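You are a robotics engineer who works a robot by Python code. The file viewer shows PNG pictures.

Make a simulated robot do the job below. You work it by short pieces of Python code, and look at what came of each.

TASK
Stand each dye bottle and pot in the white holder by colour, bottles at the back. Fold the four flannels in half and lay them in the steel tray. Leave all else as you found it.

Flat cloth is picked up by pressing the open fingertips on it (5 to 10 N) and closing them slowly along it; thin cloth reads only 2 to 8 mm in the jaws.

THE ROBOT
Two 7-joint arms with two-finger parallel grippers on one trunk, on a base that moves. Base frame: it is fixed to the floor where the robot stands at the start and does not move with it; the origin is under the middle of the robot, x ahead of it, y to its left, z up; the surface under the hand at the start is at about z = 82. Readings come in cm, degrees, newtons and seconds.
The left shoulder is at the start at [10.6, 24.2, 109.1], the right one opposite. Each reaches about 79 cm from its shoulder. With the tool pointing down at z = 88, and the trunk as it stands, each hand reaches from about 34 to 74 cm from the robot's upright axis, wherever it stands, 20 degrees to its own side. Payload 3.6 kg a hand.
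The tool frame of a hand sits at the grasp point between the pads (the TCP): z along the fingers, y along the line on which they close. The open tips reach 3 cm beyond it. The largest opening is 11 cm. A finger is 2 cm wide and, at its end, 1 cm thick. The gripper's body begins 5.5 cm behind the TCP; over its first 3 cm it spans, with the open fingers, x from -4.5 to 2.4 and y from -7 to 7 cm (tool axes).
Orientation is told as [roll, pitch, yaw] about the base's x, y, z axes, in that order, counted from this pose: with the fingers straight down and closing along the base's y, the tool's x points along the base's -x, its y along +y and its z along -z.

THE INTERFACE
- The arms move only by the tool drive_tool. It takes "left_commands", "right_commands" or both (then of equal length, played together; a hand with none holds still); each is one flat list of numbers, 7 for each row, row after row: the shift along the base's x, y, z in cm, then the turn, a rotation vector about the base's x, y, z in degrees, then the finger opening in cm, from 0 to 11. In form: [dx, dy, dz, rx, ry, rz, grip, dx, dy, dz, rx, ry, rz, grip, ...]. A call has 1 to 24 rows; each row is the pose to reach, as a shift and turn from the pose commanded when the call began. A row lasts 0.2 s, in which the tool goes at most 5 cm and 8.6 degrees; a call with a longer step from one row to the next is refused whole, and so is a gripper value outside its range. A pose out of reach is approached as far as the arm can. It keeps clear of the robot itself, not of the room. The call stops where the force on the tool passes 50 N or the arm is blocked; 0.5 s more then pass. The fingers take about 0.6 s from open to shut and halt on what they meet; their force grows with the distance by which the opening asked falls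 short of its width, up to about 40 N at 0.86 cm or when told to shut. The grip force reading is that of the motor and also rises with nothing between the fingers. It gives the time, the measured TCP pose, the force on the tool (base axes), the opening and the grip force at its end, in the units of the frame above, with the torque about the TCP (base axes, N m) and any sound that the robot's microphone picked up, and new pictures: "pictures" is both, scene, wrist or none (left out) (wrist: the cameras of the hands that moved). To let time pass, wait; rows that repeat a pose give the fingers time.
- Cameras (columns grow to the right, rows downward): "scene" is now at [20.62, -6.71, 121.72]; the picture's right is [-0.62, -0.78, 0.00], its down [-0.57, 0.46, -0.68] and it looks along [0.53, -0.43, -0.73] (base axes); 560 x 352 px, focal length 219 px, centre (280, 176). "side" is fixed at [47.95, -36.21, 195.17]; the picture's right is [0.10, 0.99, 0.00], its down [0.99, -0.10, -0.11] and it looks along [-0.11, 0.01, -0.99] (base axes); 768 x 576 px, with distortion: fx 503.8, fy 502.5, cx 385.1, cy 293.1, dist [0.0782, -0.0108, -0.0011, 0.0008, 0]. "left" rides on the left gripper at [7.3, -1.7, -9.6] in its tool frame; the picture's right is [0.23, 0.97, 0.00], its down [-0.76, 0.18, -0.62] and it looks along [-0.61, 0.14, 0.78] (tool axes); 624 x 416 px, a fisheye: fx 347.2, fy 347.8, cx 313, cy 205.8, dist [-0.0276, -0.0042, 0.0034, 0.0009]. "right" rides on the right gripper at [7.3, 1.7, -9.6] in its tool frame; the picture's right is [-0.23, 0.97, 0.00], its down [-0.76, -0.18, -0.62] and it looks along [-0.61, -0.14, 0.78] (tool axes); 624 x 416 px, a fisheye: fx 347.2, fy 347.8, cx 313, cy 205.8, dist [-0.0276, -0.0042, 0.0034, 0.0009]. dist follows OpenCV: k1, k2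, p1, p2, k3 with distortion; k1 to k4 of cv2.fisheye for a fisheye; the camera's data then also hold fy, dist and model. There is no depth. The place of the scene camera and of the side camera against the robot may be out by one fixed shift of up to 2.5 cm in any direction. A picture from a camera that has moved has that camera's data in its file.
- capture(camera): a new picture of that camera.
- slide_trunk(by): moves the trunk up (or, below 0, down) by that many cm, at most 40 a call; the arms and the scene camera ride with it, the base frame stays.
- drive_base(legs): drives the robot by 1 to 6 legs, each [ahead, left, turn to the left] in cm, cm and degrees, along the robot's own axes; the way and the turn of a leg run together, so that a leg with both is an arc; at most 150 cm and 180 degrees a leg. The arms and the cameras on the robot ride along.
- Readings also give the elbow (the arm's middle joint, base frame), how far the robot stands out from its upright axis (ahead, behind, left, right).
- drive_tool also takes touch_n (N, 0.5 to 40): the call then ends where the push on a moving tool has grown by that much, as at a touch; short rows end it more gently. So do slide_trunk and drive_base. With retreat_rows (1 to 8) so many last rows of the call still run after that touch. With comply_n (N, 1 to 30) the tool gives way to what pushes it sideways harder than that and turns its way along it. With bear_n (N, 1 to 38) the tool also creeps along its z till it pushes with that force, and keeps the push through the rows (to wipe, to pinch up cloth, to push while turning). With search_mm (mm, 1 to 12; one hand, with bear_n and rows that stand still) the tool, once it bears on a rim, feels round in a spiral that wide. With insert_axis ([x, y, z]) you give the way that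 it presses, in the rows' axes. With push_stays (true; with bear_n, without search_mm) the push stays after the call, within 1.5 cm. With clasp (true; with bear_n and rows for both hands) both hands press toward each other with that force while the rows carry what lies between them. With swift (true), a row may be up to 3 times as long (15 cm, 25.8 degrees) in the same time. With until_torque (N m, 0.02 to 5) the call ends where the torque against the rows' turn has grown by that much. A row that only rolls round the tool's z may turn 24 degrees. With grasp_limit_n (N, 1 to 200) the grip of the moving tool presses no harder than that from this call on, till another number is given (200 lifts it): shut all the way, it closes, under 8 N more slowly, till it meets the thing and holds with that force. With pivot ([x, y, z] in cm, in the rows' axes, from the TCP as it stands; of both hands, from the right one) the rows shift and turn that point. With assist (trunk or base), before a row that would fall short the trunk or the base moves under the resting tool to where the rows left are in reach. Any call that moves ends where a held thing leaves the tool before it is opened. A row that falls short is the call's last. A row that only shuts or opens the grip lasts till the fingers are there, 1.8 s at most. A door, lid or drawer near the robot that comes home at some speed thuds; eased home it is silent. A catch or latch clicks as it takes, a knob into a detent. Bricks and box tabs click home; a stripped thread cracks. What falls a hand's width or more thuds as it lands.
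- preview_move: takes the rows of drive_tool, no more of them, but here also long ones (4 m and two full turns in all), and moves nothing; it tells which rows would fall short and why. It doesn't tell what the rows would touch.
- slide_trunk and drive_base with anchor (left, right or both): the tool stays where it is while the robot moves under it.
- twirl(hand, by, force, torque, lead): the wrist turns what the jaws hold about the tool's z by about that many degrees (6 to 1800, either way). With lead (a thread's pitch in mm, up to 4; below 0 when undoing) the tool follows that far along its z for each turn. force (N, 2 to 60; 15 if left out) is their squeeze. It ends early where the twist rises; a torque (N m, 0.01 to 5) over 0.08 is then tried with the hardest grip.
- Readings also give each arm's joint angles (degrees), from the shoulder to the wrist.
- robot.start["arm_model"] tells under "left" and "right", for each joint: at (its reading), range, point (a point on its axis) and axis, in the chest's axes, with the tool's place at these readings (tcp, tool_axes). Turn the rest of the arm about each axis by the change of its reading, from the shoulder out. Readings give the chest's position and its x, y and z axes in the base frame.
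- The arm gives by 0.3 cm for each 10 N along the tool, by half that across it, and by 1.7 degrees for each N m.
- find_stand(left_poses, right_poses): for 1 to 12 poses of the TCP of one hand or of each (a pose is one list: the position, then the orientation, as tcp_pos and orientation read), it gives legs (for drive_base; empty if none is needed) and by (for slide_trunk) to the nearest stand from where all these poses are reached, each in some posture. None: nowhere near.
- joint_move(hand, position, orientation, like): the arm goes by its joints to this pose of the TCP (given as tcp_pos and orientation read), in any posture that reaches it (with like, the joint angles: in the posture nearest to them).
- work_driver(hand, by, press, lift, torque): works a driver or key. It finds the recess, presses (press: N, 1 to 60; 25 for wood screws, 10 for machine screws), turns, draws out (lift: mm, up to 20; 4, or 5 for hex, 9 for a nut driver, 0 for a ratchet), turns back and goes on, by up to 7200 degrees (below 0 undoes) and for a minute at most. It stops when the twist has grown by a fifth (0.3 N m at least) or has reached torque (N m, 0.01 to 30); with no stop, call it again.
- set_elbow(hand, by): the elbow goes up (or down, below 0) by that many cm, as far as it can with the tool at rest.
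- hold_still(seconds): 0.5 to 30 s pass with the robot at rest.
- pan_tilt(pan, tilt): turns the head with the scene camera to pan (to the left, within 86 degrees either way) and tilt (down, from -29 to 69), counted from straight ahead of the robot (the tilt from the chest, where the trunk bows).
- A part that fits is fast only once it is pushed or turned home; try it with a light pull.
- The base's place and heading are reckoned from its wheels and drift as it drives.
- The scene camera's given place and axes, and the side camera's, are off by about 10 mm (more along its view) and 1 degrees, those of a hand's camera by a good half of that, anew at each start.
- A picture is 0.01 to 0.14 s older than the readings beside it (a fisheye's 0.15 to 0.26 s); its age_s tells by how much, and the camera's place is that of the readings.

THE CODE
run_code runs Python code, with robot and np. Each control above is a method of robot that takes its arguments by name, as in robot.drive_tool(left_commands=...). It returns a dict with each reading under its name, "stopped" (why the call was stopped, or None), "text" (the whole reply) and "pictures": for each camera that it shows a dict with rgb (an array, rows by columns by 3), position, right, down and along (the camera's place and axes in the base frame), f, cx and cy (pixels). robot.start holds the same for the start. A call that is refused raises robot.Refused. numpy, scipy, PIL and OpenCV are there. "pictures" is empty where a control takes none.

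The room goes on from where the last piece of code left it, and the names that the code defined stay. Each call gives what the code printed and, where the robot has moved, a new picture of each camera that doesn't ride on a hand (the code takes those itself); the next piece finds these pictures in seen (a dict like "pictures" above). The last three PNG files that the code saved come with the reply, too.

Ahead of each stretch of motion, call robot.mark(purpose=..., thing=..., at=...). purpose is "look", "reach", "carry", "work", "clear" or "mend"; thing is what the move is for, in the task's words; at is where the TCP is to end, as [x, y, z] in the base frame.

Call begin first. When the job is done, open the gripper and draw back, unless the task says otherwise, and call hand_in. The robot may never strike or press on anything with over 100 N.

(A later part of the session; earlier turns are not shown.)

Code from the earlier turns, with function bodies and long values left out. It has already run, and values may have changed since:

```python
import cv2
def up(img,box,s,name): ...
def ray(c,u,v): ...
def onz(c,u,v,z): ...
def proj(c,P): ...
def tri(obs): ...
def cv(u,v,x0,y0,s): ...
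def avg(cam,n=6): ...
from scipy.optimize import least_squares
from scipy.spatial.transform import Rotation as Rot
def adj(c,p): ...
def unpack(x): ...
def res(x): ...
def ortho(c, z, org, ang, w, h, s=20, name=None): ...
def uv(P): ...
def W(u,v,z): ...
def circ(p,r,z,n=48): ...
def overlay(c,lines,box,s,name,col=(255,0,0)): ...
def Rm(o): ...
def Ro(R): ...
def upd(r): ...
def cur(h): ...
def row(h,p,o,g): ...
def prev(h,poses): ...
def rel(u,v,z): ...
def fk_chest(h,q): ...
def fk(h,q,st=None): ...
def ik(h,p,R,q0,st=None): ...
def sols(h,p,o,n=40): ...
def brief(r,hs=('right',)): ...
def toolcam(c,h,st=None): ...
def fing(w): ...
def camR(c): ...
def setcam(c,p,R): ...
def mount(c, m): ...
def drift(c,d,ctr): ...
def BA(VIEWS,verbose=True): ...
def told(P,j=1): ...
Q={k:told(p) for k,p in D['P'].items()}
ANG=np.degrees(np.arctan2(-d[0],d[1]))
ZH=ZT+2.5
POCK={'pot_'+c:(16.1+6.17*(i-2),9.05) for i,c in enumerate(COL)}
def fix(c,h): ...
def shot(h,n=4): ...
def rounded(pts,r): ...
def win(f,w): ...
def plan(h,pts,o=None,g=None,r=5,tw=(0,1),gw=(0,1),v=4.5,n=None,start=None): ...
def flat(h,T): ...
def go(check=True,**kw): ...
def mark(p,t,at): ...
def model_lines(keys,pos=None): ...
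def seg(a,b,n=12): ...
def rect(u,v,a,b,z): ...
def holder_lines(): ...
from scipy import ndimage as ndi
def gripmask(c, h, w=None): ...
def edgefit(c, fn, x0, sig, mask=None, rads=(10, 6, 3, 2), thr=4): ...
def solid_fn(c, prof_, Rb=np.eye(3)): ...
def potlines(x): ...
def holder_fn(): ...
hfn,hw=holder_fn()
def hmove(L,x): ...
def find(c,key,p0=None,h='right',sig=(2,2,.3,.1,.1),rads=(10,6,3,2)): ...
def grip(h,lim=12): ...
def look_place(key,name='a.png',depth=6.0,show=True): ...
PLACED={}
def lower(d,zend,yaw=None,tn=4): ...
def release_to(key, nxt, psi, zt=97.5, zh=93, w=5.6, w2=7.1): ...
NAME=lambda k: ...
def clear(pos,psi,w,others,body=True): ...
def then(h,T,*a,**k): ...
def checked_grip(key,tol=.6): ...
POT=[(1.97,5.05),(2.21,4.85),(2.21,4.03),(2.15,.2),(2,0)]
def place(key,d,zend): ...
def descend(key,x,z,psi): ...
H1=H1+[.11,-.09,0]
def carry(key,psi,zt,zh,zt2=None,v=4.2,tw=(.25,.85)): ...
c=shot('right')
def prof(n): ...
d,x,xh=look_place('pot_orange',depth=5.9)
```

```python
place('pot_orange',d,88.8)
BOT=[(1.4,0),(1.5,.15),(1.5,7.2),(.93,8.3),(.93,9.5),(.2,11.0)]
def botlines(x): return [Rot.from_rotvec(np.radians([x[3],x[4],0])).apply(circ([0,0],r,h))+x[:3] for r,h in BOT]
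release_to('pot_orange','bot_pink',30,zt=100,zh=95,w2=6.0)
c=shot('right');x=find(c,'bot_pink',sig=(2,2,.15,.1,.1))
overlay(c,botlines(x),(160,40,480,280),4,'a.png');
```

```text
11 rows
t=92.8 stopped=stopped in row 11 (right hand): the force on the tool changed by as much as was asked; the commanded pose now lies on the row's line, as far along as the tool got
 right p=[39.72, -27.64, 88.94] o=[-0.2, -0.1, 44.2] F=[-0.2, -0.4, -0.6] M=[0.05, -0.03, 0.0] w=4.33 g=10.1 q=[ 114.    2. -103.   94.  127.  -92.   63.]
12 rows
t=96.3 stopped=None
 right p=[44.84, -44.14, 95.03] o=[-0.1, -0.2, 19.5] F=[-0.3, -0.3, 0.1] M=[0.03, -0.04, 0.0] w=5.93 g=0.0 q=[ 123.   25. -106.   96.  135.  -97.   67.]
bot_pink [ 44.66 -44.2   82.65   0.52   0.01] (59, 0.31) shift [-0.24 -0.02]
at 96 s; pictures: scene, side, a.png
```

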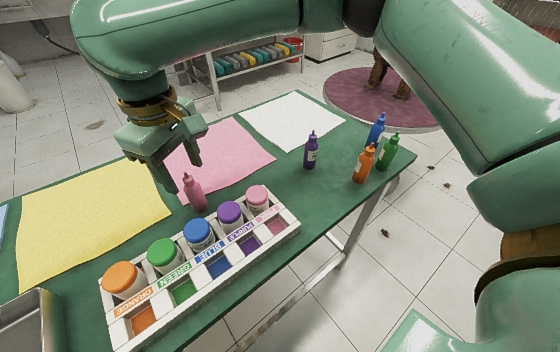

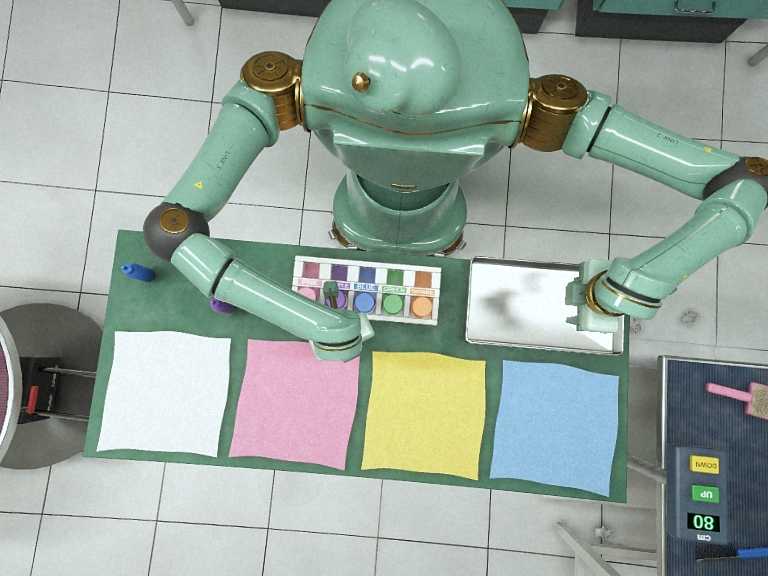

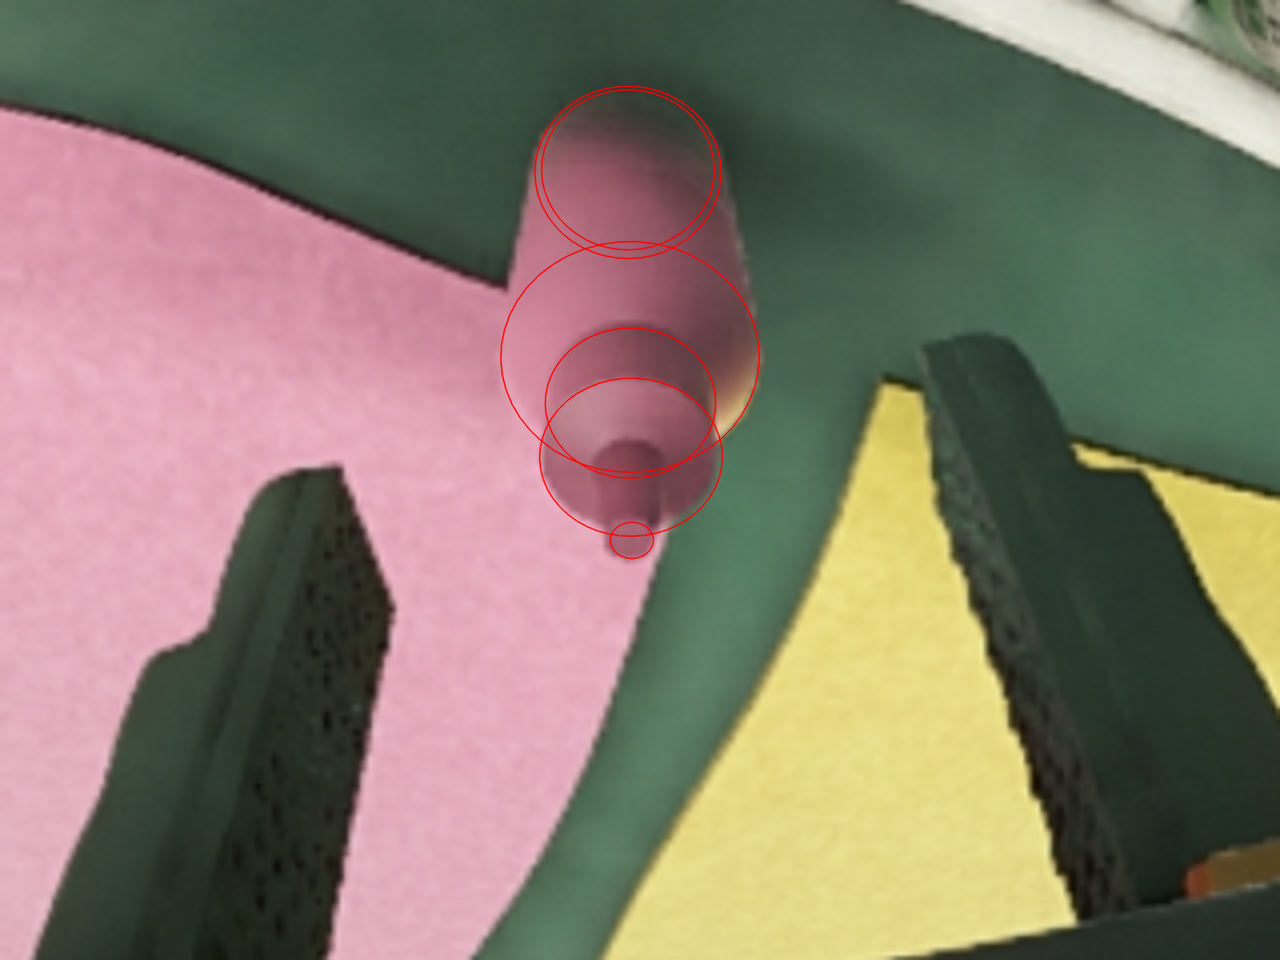

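```python
BOT=[(1.45,0),(1.55,.15),(1.55,7.4),(.95,8.5),(.95,9.7),(.22,11.2)]
x=find(c,'bot_pink',sig=(2,2,.05,.1,.1))
descend('bot_pink',np.array([44.82,-44.15]),89.5,30)
checked_grip('bot_pink')
c=shot('right');x=find(c,'bot_pink',sig=(2,2,.3,.1,.1));p,R=cur('right');print(R.T@(x[:3]-p))
overlay(c,botlines(x),(160,60,480,300),4,'a.png');
```

```text
bot_pink [ 44.9  -44.17  82.05   0.47   0.04] (58, 0.36) shift [-0.01  0.01]
5 rows
t=97.6 stopped=None
 right p=[44.84, -44.16, 89.43] o=[0.2, 0.2, 19.5] F=[-0.2, -0.2, 0.2] M=[0.02, -0.03, 0.0] w=5.93 g=0.1 q=[ 116.   25. -107.   96.  128.  -92.   66.]
bot_pink [ 44.95 -44.29  81.8    0.69  -0.01] (33, 0.28) shift [ 0.04 -0.11]
in tool [-0.08 -0.18  7.62]
t=100.0 stopped=None
 right p=[44.87, -44.19, 89.52] o=[0.3, 0.4, 19.4] F=[-0.3, -0.1, 0.1] M=[0.01, -0.05, -0.01] w=3.11 g=7.4 q=[ 116.   24. -107.   96.  128.  -92.   66.]
bot_pink [ 44.96 -44.17  81.88   0.01  -0.  ] (24, 0.23) shift [0.05 0.01]
[-0.14 -0.05  7.64]
at 100 s; pictures: scene, side, a.png
```

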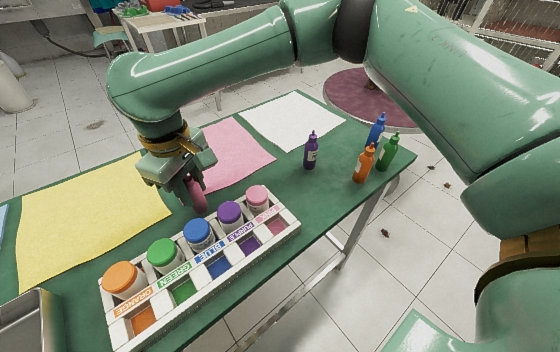

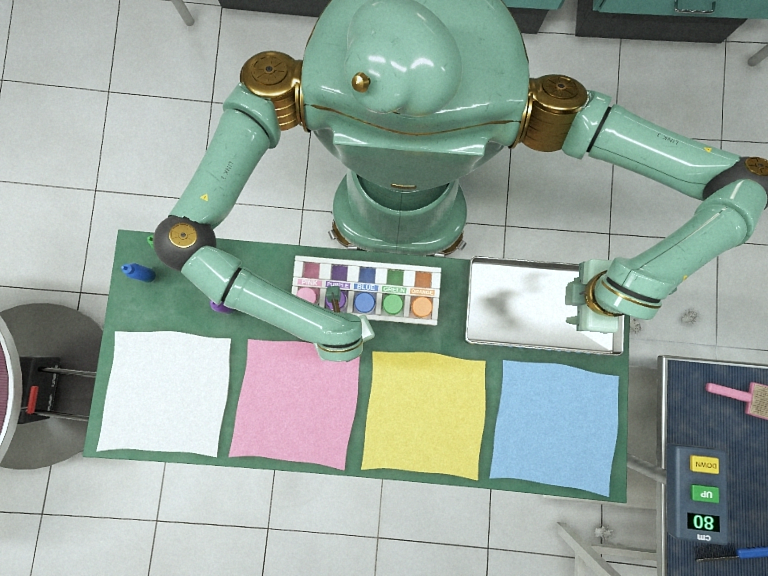

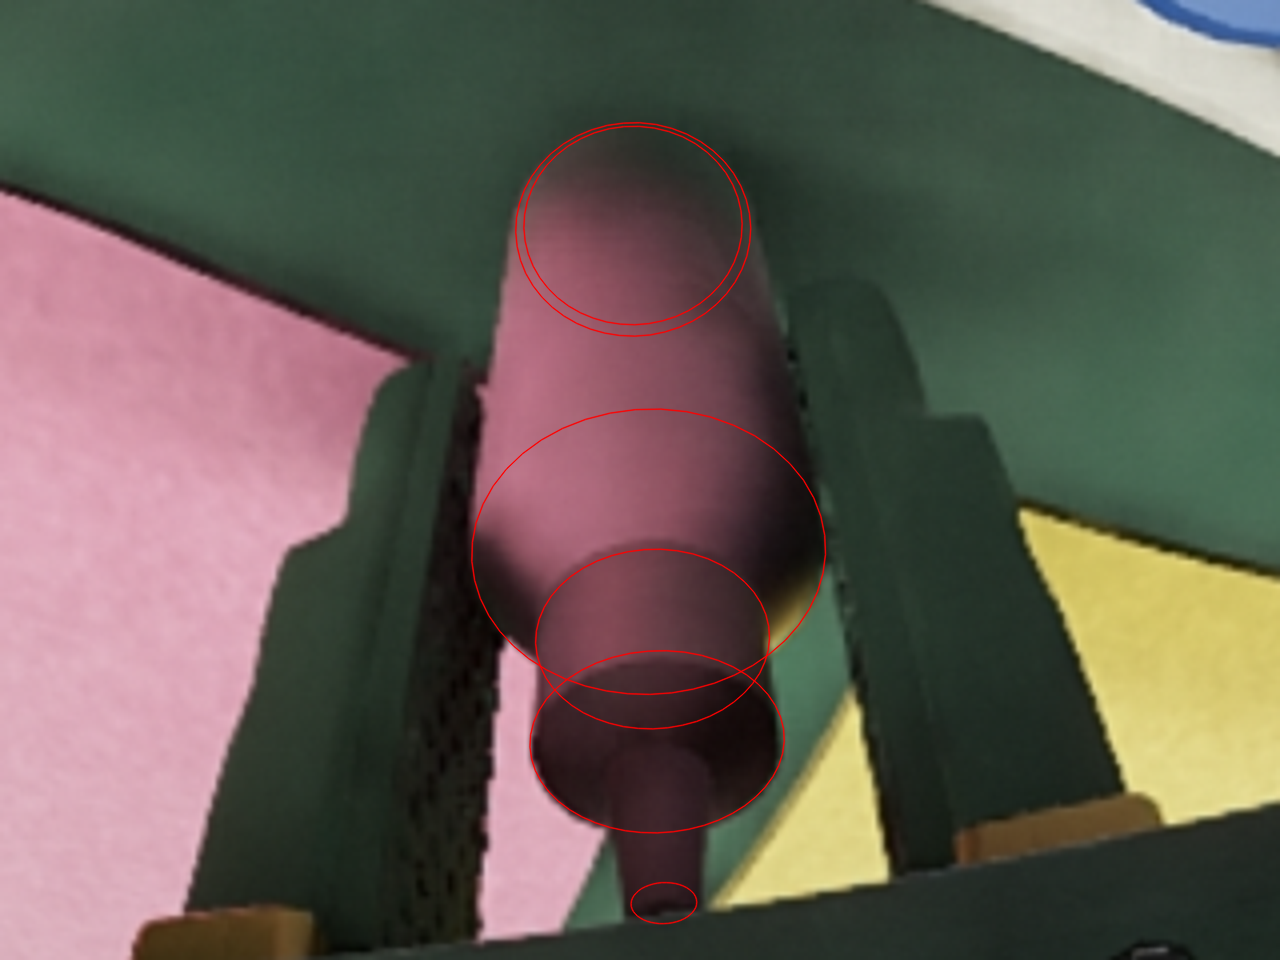

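```python
BOT=[(1.5,0),(1.6,.15),(1.6,7.1),(.92,8.25),(.92,9.4),(.22,10.95)]
def held(c,depth=7.3):
    p,R=cur('right');x,e=edgefit(c,solid_fn(c,BOT)[0],np.r_[p+R@[0,0,depth],0,0],[1,1,.15,.5,.5],gripmask(c,'right'),(8,5,3,2));print('held in tool',R.T@(x[:3]-p),x[3:],e);return x
x=held(c);overlay(c,botlines(x),(220,60,420,300),4,'b.png')
carry('bot_pink',25,98.5,93.1,v=3.6)
d,x,xh=look_place('bot_pink',depth=7.3)
```

```text
held in tool [-0.12 -0.05  7.28] [0.01 0.06] (23, 0.22)
12 rows
t=102.7 stopped=None
 right p=[29.17, -50.9, 93.09] o=[-0.4, -0.1, 14.6] F=[-0.3, -0.2, -0.8] M=[0.03, -0.04, 0.0] w=3.11 g=7.1 q=[ 130.   50. -112.  136.  128.  -93.   84.]
held [ 29.3  -50.95  85.77  -0.46  -0.01] (39, 0.02) in tool [-0.1  -0.03  7.32] | holder [-0.1   0.05  0.    0.57 -0.04 -0.48] (130, 0.22) | pocket - foot [-0.34  0.12 -1.24]
at 103 s; pictures: scene, side, b.png, a.png
```

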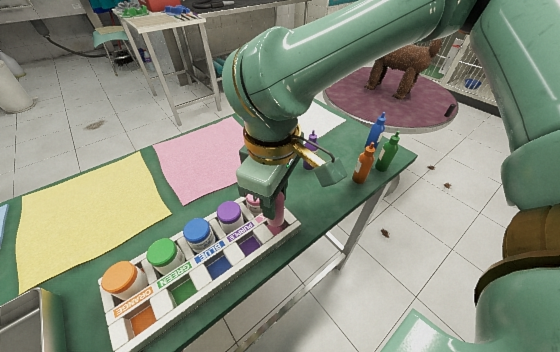

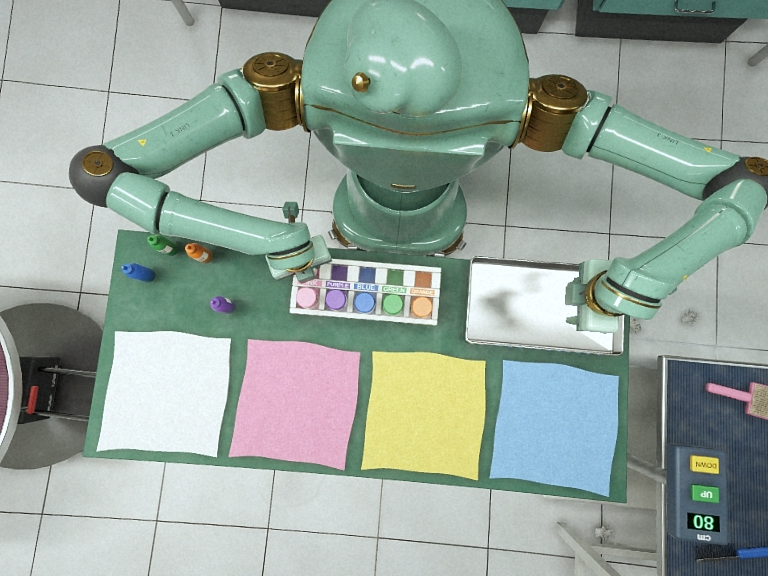

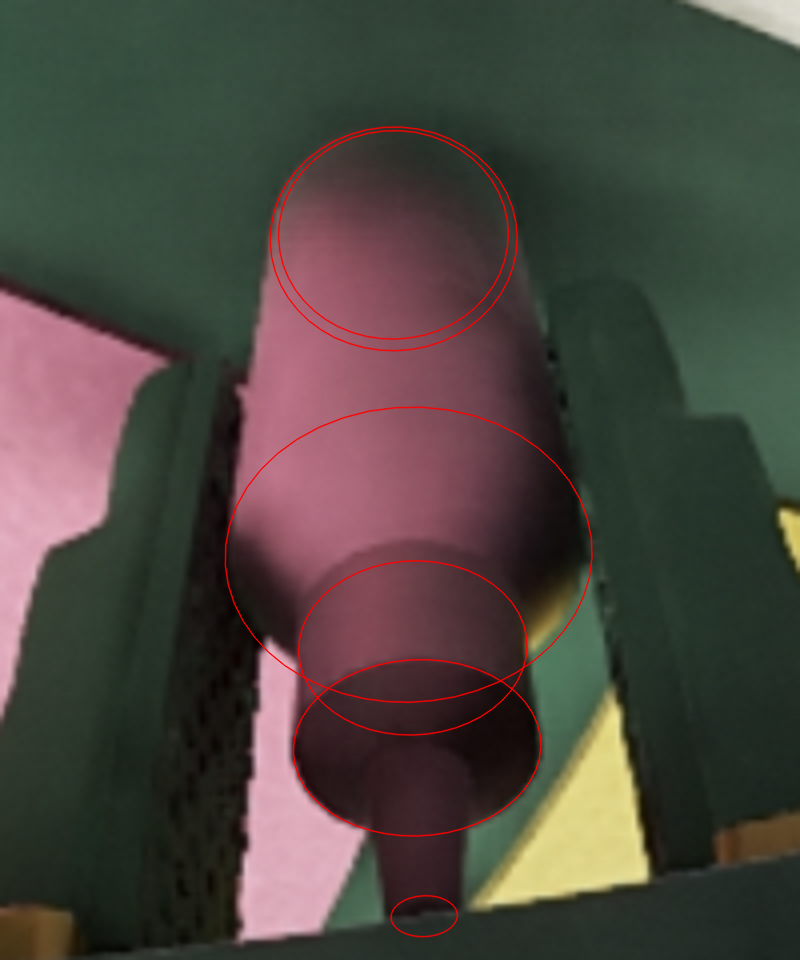

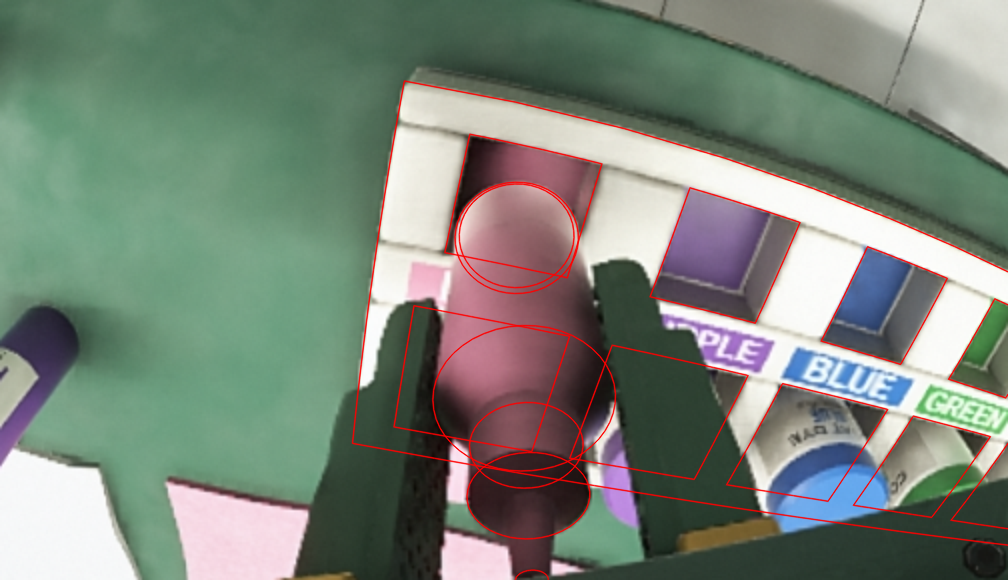

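```python
BOT=[(1.47,0),(1.57,.15),(1.57,7.1),(.92,8.25),(.92,9.4),(.22,10.95)]
place('bot_pink',np.array([-.31,.12]),90.15)
release_to('bot_pink','bot_purple',25,zt=101,zh=95,w=4.4,w2=6.0)
c=shot('right');x=find(c,'bot_purple',sig=(2,2,.05,.1,.1))
overlay(c,botlines(x),(0,0,624,330),2,'a.png');
```

```text
13 rows
t=106.0 stopped=stopped in row 13 (right hand): the force on the tool changed by as much as was asked; the commanded pose now lies on the row's line, as far along as the tool got
 right p=[28.88, -50.73, 90.13] o=[-0.3, -0.1, 14.5] F=[-0.4, -0.3, -0.5] M=[0.04, -0.05, 0.0] w=3.11 g=7.4 q=[ 125.   49. -113.  136.  121.  -90.   85.]
13 rows
t=109.4 stopped=None
 right p=[35.07, -69.94, 95.04] o=[0.1, -0.3, 14.5] F=[-0.2, -0.5, -0.2] M=[0.07, -0.03, 0.0] w=6.1 g=0.1 q=[ 128.   70. -110.  110.  134. -109.   49.]
bot_purple [ 36.13 -69.91  80.72   0.16  -1.52] (79, 0.36) shift [ 1.09 -0.  ]
at 109 s; pictures: scene, side, a.png
```

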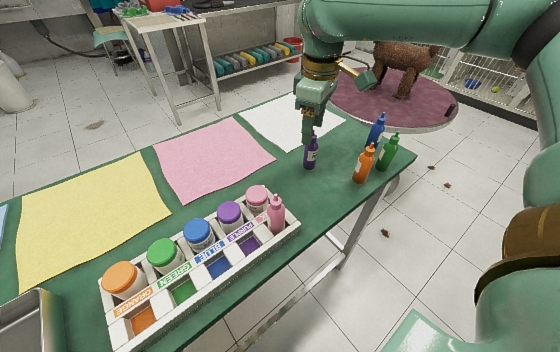

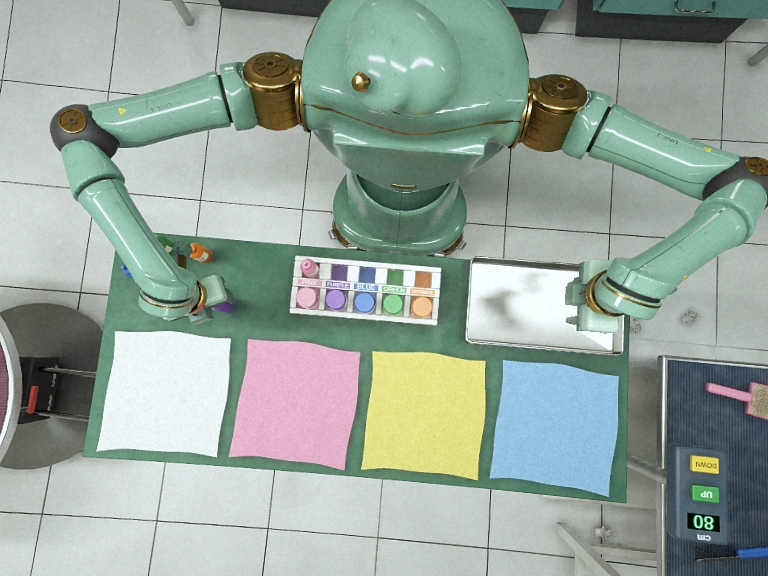

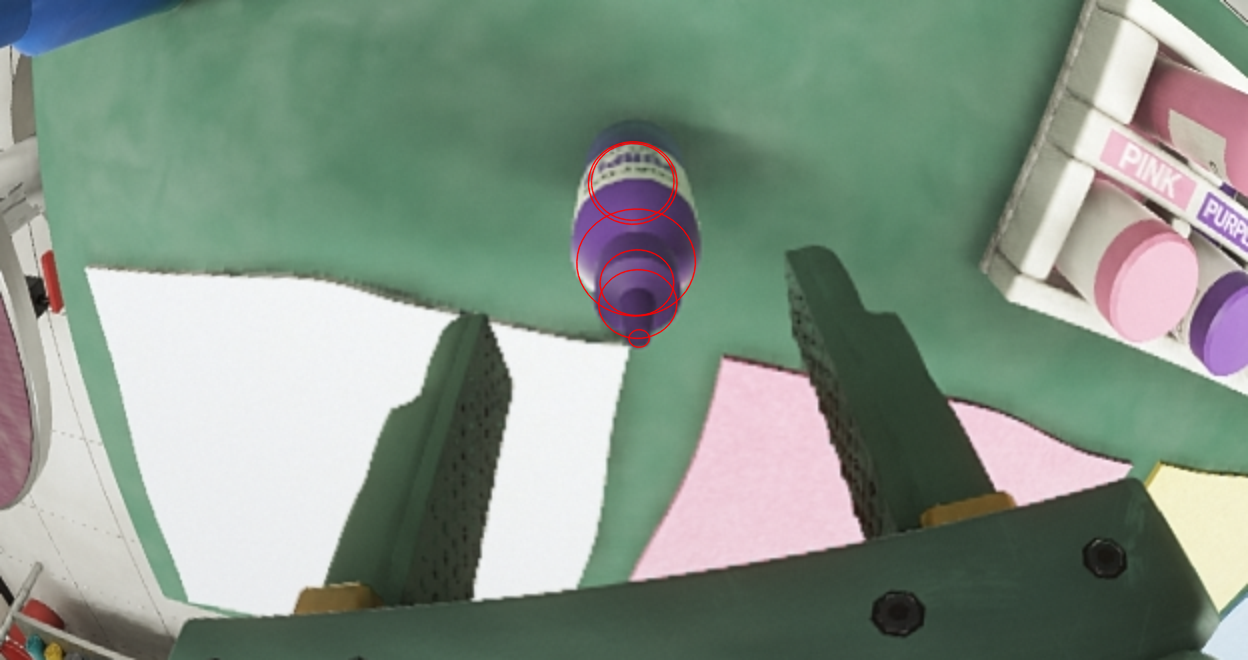

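```python
def edgefit(c,fn,x0,sig,mask=None,rads=(10,6,3,2),thr=4):
    im=cv2.GaussianBlur(cv2.cvtColor(c['rgb'],cv2.COLOR_RGB2LAB).astype(np.float32),(0,0),.7);Hh,Ww=im.shape[:2];x=np.array(x0,float);x00=x.copy()
    for rad in rads:
        sel=fn(x,None);P,T=fn(x,sel);q=proj(c,P);t=proj(c,T)-q;t/=np.linalg.norm(t,axis=1)[:,None]+1e-9;n=np.c_[-t[:,1],t[:,0]]
        ok=(q[:,0]>3)&(q[:,0]<Ww-4)&(q[:,1]>3)&(q[:,1]<Hh-4)&((P-c['position'])@c['along']>1)
        if mask is not None: ok&=mask[np.clip(q[:,1].astype(int),0,Hh-1),np.clip(q[:,0].astype(int),0,Ww-1)]==0
        s=np.arange(-rad-1,rad+1.01,.25);G=(q[:,None]+s[None,:,None]*n[:,None]).astype(np.float32)
        pr=np.stack([ndi.map_coordinates(im[...,k],[G[...,1],G[...,0]],order=1,mode='nearest') for k in range(3)],-1)
        g=np.linalg.norm(pr[:,8:]-pr[:,:-8],axis=2)/2;ss=s[4:-4];j=np.argmax(g*np.exp(-.5*(ss/rad)**2),1);ok&=g[np.arange(len(j)),j]>thr
        tg=q+ss[j][:,None]*n;k=max(.7,rad/3)
        def e_(y): return (((proj(c,fn(y,sel)[0])-tg)*n).sum(1))[ok]
        def f(y): e=e_(y);return np.r_[np.sign(e)*k*np.sqrt(np.log1p((e/k)**2)),(y-x00)/sig]
        x=least_squares(f,x).x
    return x,(int(ok.sum()),round(float(np.median(abs(e_(x)))),2))
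def find(c,key,p0=None,h='right',sig=(1,1,.05,.1,.1),rads=(6,4,3,2)):
    p0=Q[key] if p0 is None else p0;PR=POT if key[0]=='p' else BOT
    x,e=edgefit(c,solid_fn(c,PR)[0],[p0[0],p0[1],82.2,0,0],sig,gripmask(c,h),rads);print(key,x,e,'shift',x[:2]-Q[key][:2]);return x
x=find(c,'bot_purple')
overlay(c,botlines(x),(220,40,420,200),5,'a.png');
```

```text
bot_purple [ 34.92 -69.99  82.16   0.09  -0.02] (71, 0.26) shift [-0.13 -0.08]
at 109 s; pictures: a.png
```

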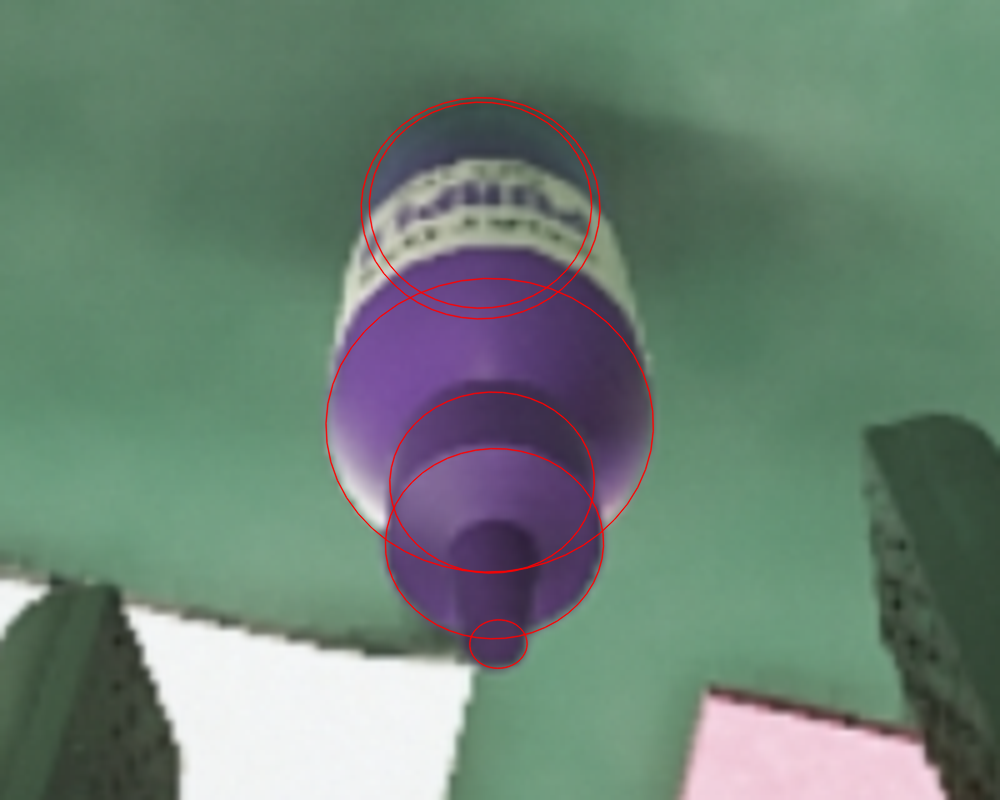

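```python
def look_place(key,name='a.png',depth=7.3,show=True):
    c=shot('right');p,R=cur('right');m=gripmask(c,'right');PR=POT if key[0]=='p' else BOT
    x0=np.r_[p+R@np.array([0,0,depth]),0,0]
    x,e=edgefit(c,solid_fn(c,PR)[0],x0,[1,1,.05,.5,.5],m,rads=(5,4,3,2))
    m2=m.copy();cv2.fillConvexPoly(m2,cv2.convexHull(proj(c,solid_fn(c,PR)[1](x)).astype(np.int32)),1)
    for k,pp in PLACED.items():
        P=solid_fn(c,POT if k[0]=='p' else BOT)[1](np.r_[pp,0,0]);P=P[(P-c['position'])@c['along']>.5]
        if len(P)>3:cv2.fillConvexPoly(m2,cv2.convexHull(proj(c,P).astype(np.int32)),1)
    m2=cv2.dilate(m2,np.ones((7,7),np.uint8))
    xh,eh=edgefit(c,hfn,np.zeros(6),[1,1,.3,.3,.3,.5],m2,rads=(6,4,3,2))
    pk=hmove(W(*POCK[key],ZH),xh);d=pk-x[:3]
    print('held',x,e,'in tool',R.T@(x[:3]-p),'| holder',xh,eh,'| pocket - foot',d)
    if show:overlay(c,botlines(x)+[hmove(l,xh) for l in holder_lines()],(120,0,504,250),3,name)
    return d,x,xh
descend('bot_purple',x,89.5,25)
checked_grip('bot_purple')
carry('bot_purple',35,104,93.1)
d,x,xh=look_place('bot_purple')
```

```text
5 rows
t=110.8 stopped=None
 right p=[34.89, -70.0, 89.4] o=[-0.1, 0.2, 14.4] F=[0.0, -0.1, 0.1] M=[0.01, 0.0, 0.0] w=6.1 g=0.0 q=[ 120.   70. -111.  111.  124. -100.   46.]
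bot_purple [ 34.81 -70.07  82.17   0.11  -0.  ] (50, 0.24) shift [-0.24 -0.16]
in tool [ 0.07 -0.03  7.23]
t=113.2 stopped=None
 right p=[34.96, -69.97, 89.46] o=[0.0, 0.5, 14.4] F=[-0.2, -0.5, -0.1] M=[0.06, -0.04, -0.01] w=3.11 g=9.7 q=[ 120.   70. -111.  111.  124. -100.   46.]
16 rows
t=116.7 stopped=None
 right p=[30.26, -44.86, 93.08] o=[0.0, -0.3, 24.5] F=[0.1, -0.5, -0.5] M=[0.07, 0.01, -0.01] w=3.09 g=10.1 q=[ 128.   37. -108.  132.  128.  -89.   82.]
held [ 30.35 -44.85  85.77   0.28  -0.12] (36, 0.04) in tool [-0.05 -0.03  7.31] | holder [-0.05  0.06 -0.15  0.45 -0.16 -0.46] (117, 0.24) | pocket - foot [-0.16  0.09 -1.34]
at 117 s; pictures: scene, side, a.png
```

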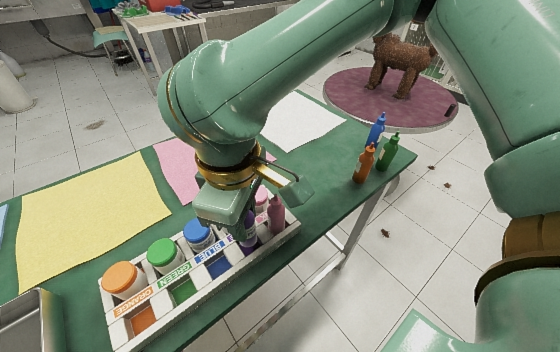

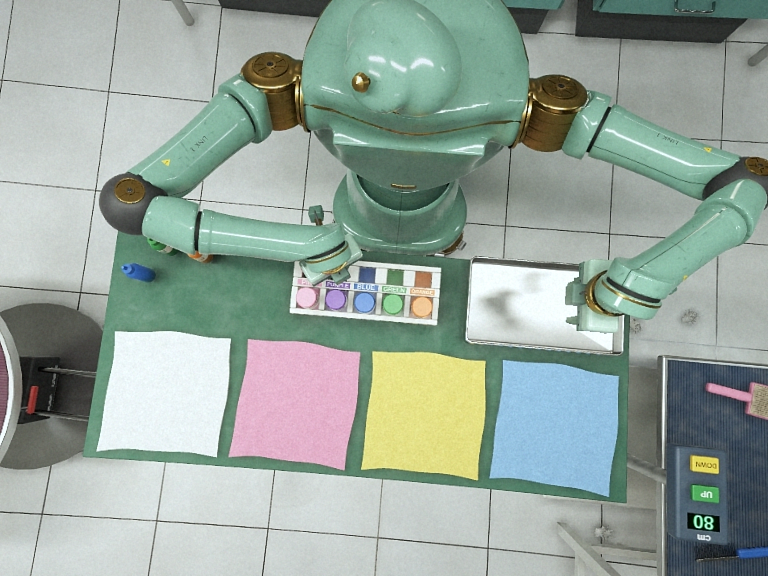

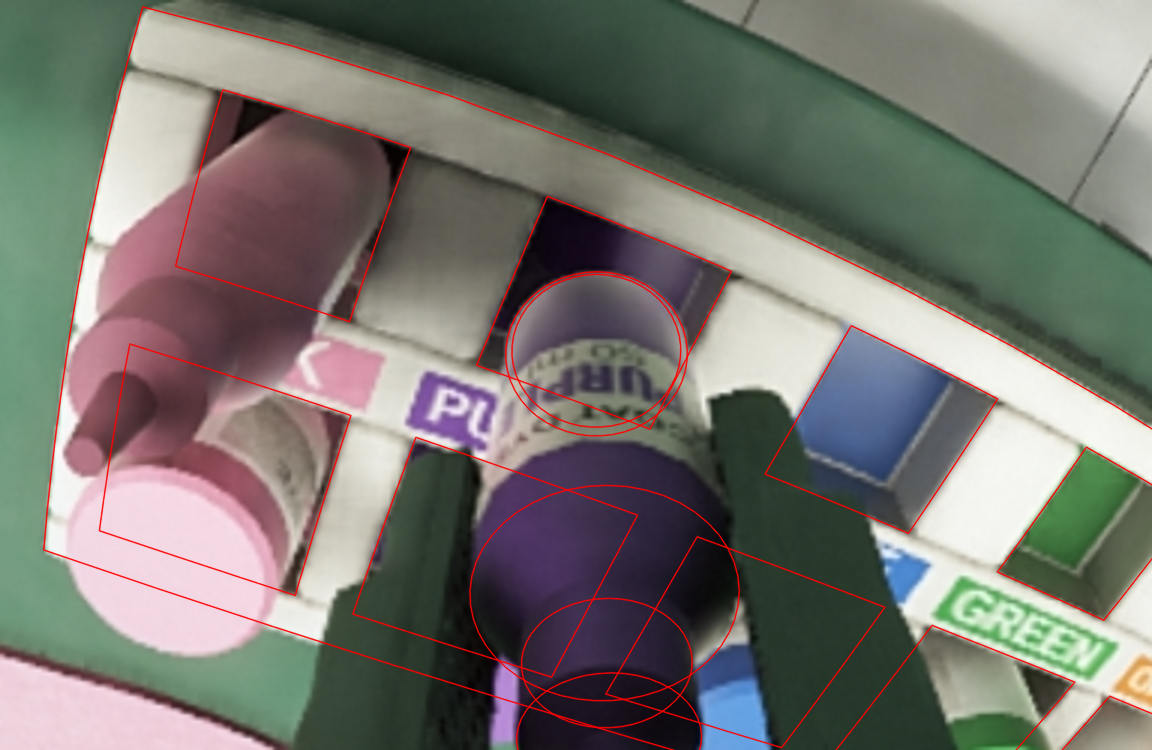

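```python
place('bot_purple',d,90.1)
H1=H1+[-.1,.08,0]
release_to('bot_purple','bot_blue',15,zt=101.5,zh=95,w=4.4,w2=6.0)
c=shot('right');x=find(c,'bot_blue')
overlay(c,botlines(x),(120,0,504,250),3,'a.png');
```

```text
13 rows
t=119.9 stopped=stopped in row 13 (right hand): the force on the tool changed by as much as was asked; the commanded pose now lies on the row's line, as far along as the tool got
 right p=[30.08, -44.73, 90.16] o=[0.0, -0.3, 24.5] F=[-0.2, -0.1, -0.6] M=[0.01, -0.03, 0.0] w=3.09 g=9.5 q=[ 124.   36. -110.  132.  121.  -87.   83.]
20 rows
t=125.1 stopped=None
 right p=[26.25, -86.83, 94.96] o=[0.0, 0.0, 4.3] F=[-0.2, -0.3, -0.2] M=[0.04, -0.04, 0.0] w=5.8 g=0.1 q=[ 136.   90. -113.   98.  134. -123.   35.]
bot_blue [ 26.14 -86.81  82.18   0.12  -0.  ] (73, 0.26) shift [-0.18  0.01]
at 125 s; pictures: scene, side, a.png
```

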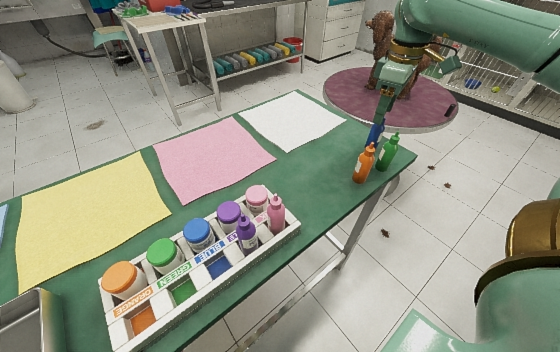

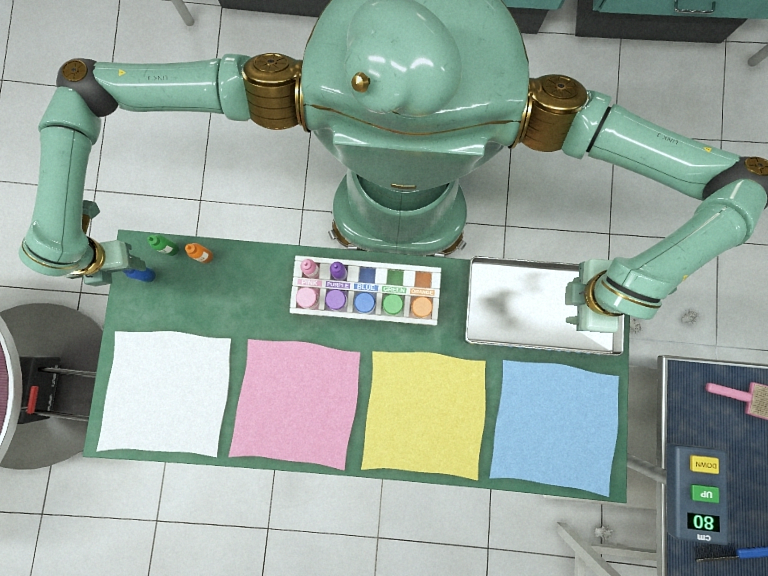

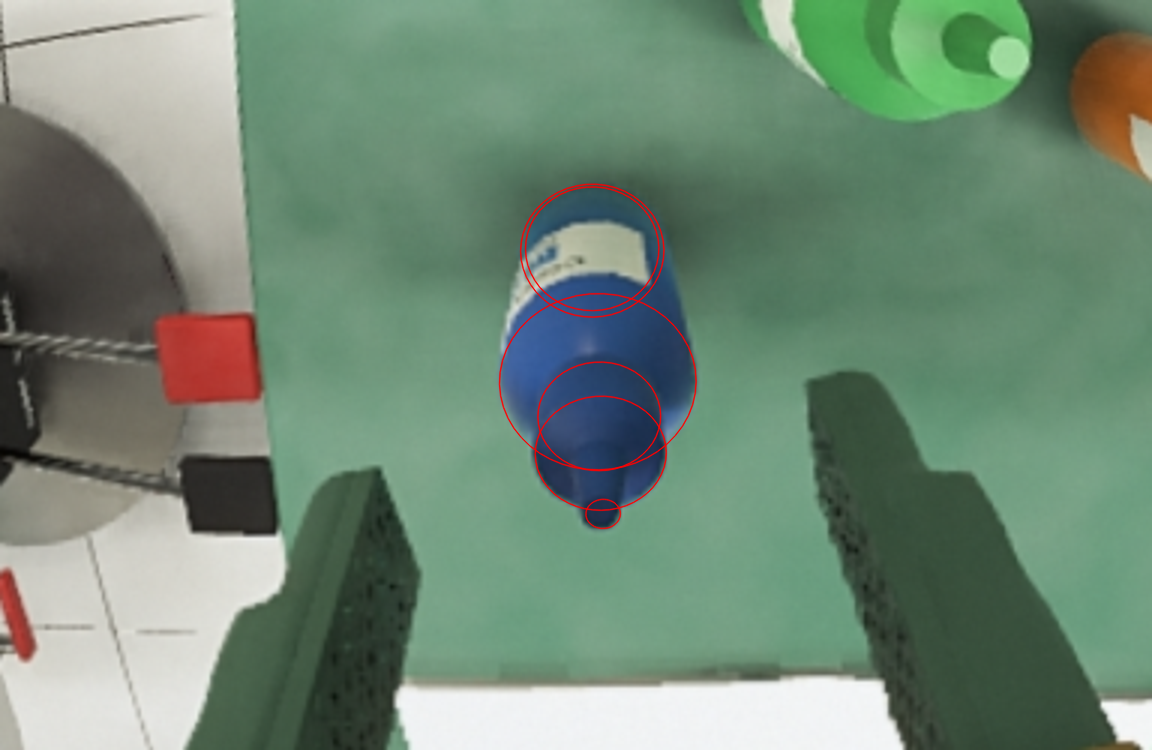

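```python
descend('bot_blue',x,89.5,15)
checked_grip('bot_blue')
carry('bot_blue',38,104,93.1,v=4.7)
d,x,xh=look_place('bot_blue')
```

```text
5 rows
t=126.4 stopped=None
 right p=[26.24, -86.78, 89.52] o=[0.0, 0.2, 4.8] F=[-0.6, -0.3, -0.1] M=[0.05, -0.09, 0.0] w=5.8 g=0.1 q=[ 130.   91. -116.   98.  124. -109.   27.]
bot_blue [ 26.15 -86.84  82.17   0.09  -0.02] (47, 0.23) shift [-0.18 -0.01]
in tool [ 0.07 -0.05  7.35]
t=128.6 stopped=None
 right p=[26.24, -86.75, 89.62] o=[-0.3, 0.1, 4.8] F=[0.5, -1.3, 0.9] M=[-0.03, -0.05, -0.01] w=3.09 g=9.8 q=[ 130.   91. -116.   99.  124. -109.   27.]
20 rows
t=133.0 stopped=None
 right p=[31.35, -38.73, 92.96] o=[0.5, 0.1, 27.1] F=[-0.2, -0.4, -0.8] M=[0.06, -0.03, 0.0] w=3.09 g=10.1 q=[ 123.   25. -104.  125.  129.  -90.   86.]
held [ 31.19 -38.76  85.64   0.76  -0.02] (35, 0.23) in tool [ 0.14 -0.02  7.32] | holder [ 0.02 -0.   -0.02  0.36 -0.12 -0.43] (98, 0.21) | pocket - foot [ 0.15  0.07 -1.02]
at 133 s; pictures: scene, side, a.png
```

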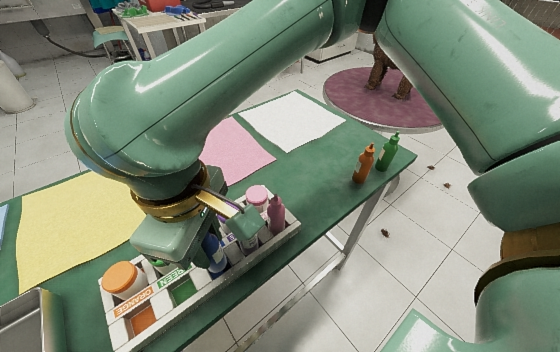

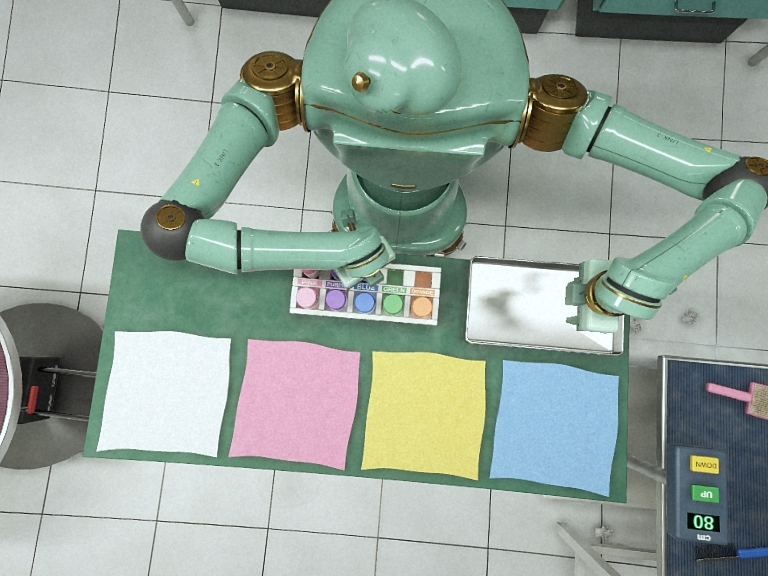

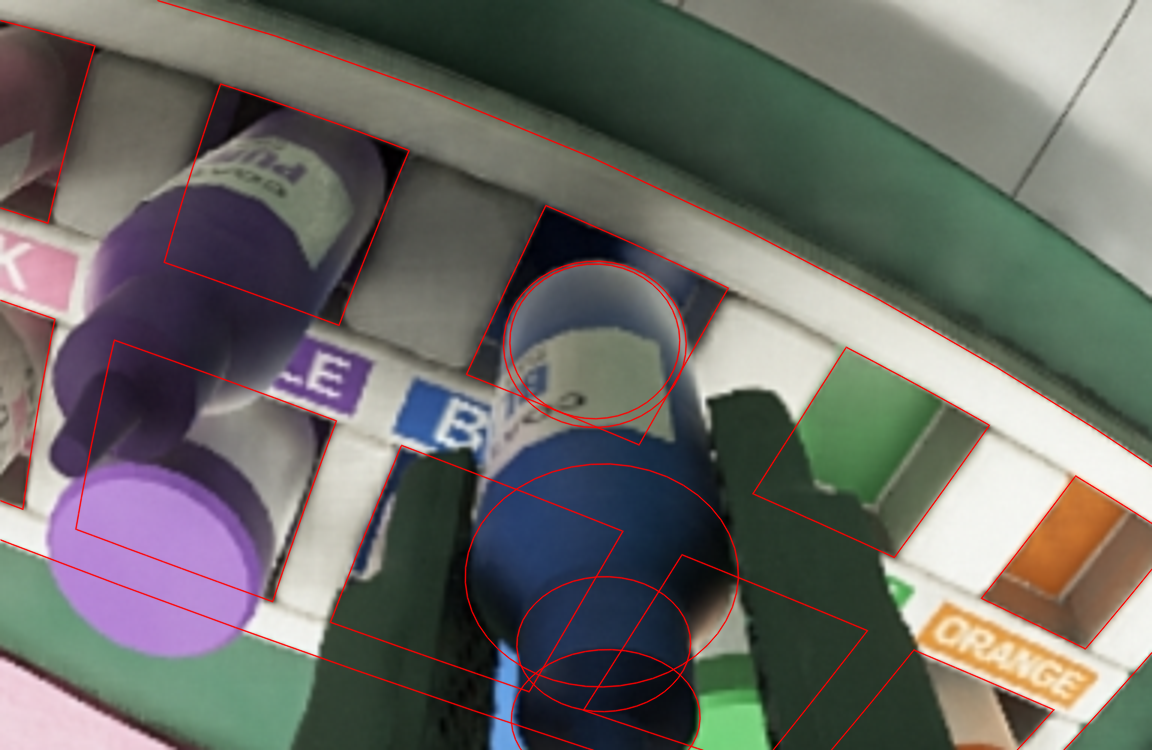

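```python
place('bot_blue',d,90.2)
release_to('bot_blue','bot_green',38,zt=101.5,zh=95,w=4.4,w2=6.0)
c=shot('right');x=find(c,'bot_green')
overlay(c,botlines(x),(120,0,504,250),3,'a.png');
```

```text
12 rows
t=135.8 stopped=stopped in row 11 (right hand): the force on the tool changed by as much as was asked; the commanded pose now lies on the row's line, as far along as the tool got
 right p=[31.5, -38.61, 90.37] o=[0.5, 0.1, 27.0] F=[-0.1, 0.3, 0.1] M=[-0.05, -0.08, -0.01] w=3.09 g=10.1 q=[ 120.   24. -105.  125.  124.  -88.   86.]
21 rows
t=141.0 stopped=None
 right p=[20.75, -81.5, 95.05] o=[-0.2, -0.2, 27.4] F=[-0.2, -0.2, -0.1] M=[0.03, -0.03, 0.0] w=5.88 g=0.1 q=[ 134.  102. -106.  117.  139. -132.   26.]
bot_green [ 20.65 -81.42  82.16   0.09  -0.03] (70, 0.26) shift [-0.19  0.06]
at 141 s; pictures: scene, side, a.png
```

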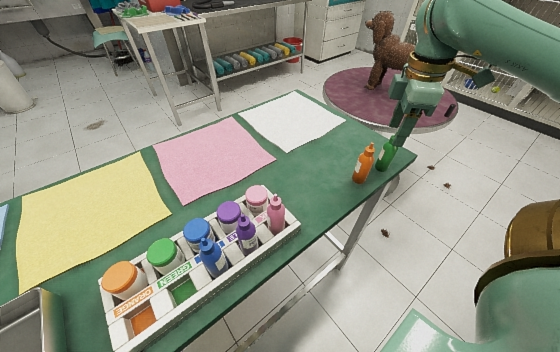

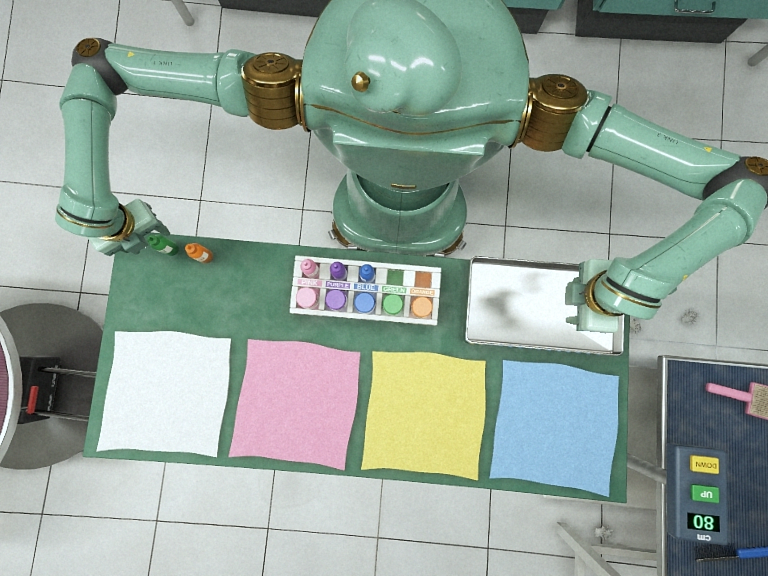

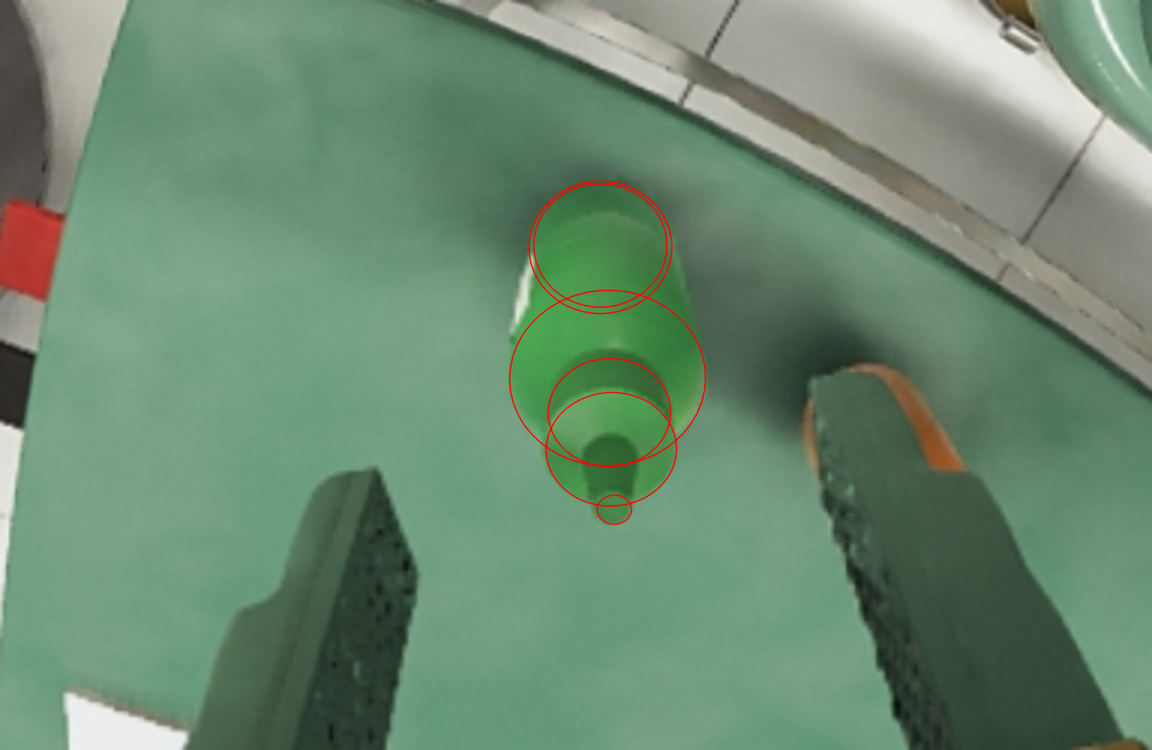

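```python
descend('bot_green',x,89.5,38)
checked_grip('bot_green')
carry('bot_green',38,104,93.1,v=4.7)
d,x,xh=look_place('bot_green')
```

```text
5 rows
t=142.3 stopped=None
 right p=[20.65, -81.41, 89.44] o=[0.0, -0.1, 27.8] F=[-0.4, -0.4, -0.1] M=[0.07, -0.07, 0.0] w=5.88 g=0.1 q=[ 135.  104. -116.  118.  126. -119.   17.]
bot_green [ 20.69 -81.43  82.16   0.07   0.01] (41, 0.26) shift [-0.15  0.05]
in tool [-0.01 -0.04  7.28]
t=144.7 stopped=None
 right p=[20.68, -81.45, 89.47] o=[0.2, 0.0, 27.8] F=[-0.2, -0.5, -0.4] M=[0.07, -0.03, -0.01] w=3.11 g=8.4 q=[ 134.  104. -116.  117.  126. -119.   17.]
Traceback (most recent call last):
  File "code42", line 4, in <module>
    carry('bot_green',38,104,93.1,v=4.7)
    ~~~~~^^^^^^^^^^^^^^^^^^^^^^^^^^^^^^^
  File "code30", line 6, in carry
    go(right=plan('right',[[p[0],p[1],zt],[t[0],t[1],zt2 or zt],t],[0,0,ANG+psi],r=4.5,tw=tw,v=v))
    ~~^^^^^^^^^^^^^^^^^^^^^^^^^^^^^^^^^^^^^^^^^^^^^^^^^^^^^^^^^^^^^^^^^^^^^^^^^^^^^^^^^^^^^^^^^^^^
  File "code13", line 42, in go
    if 'every row' not in t: raise Exception(t)
                             ^^^^^^^^^^^^^^^^^^
Exception: right hand would fall short: row 14, 15, 16, 17, 18, 19, 20 (row 14: joint 2 at its end (1 is at the shoulder); short by 4.0 cm and 0.0 degrees; another posture of the arm reaches the last pose; with assist the robot looks for a place from which the rows are in reach)
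at 145 s; pictures: scene, side
```

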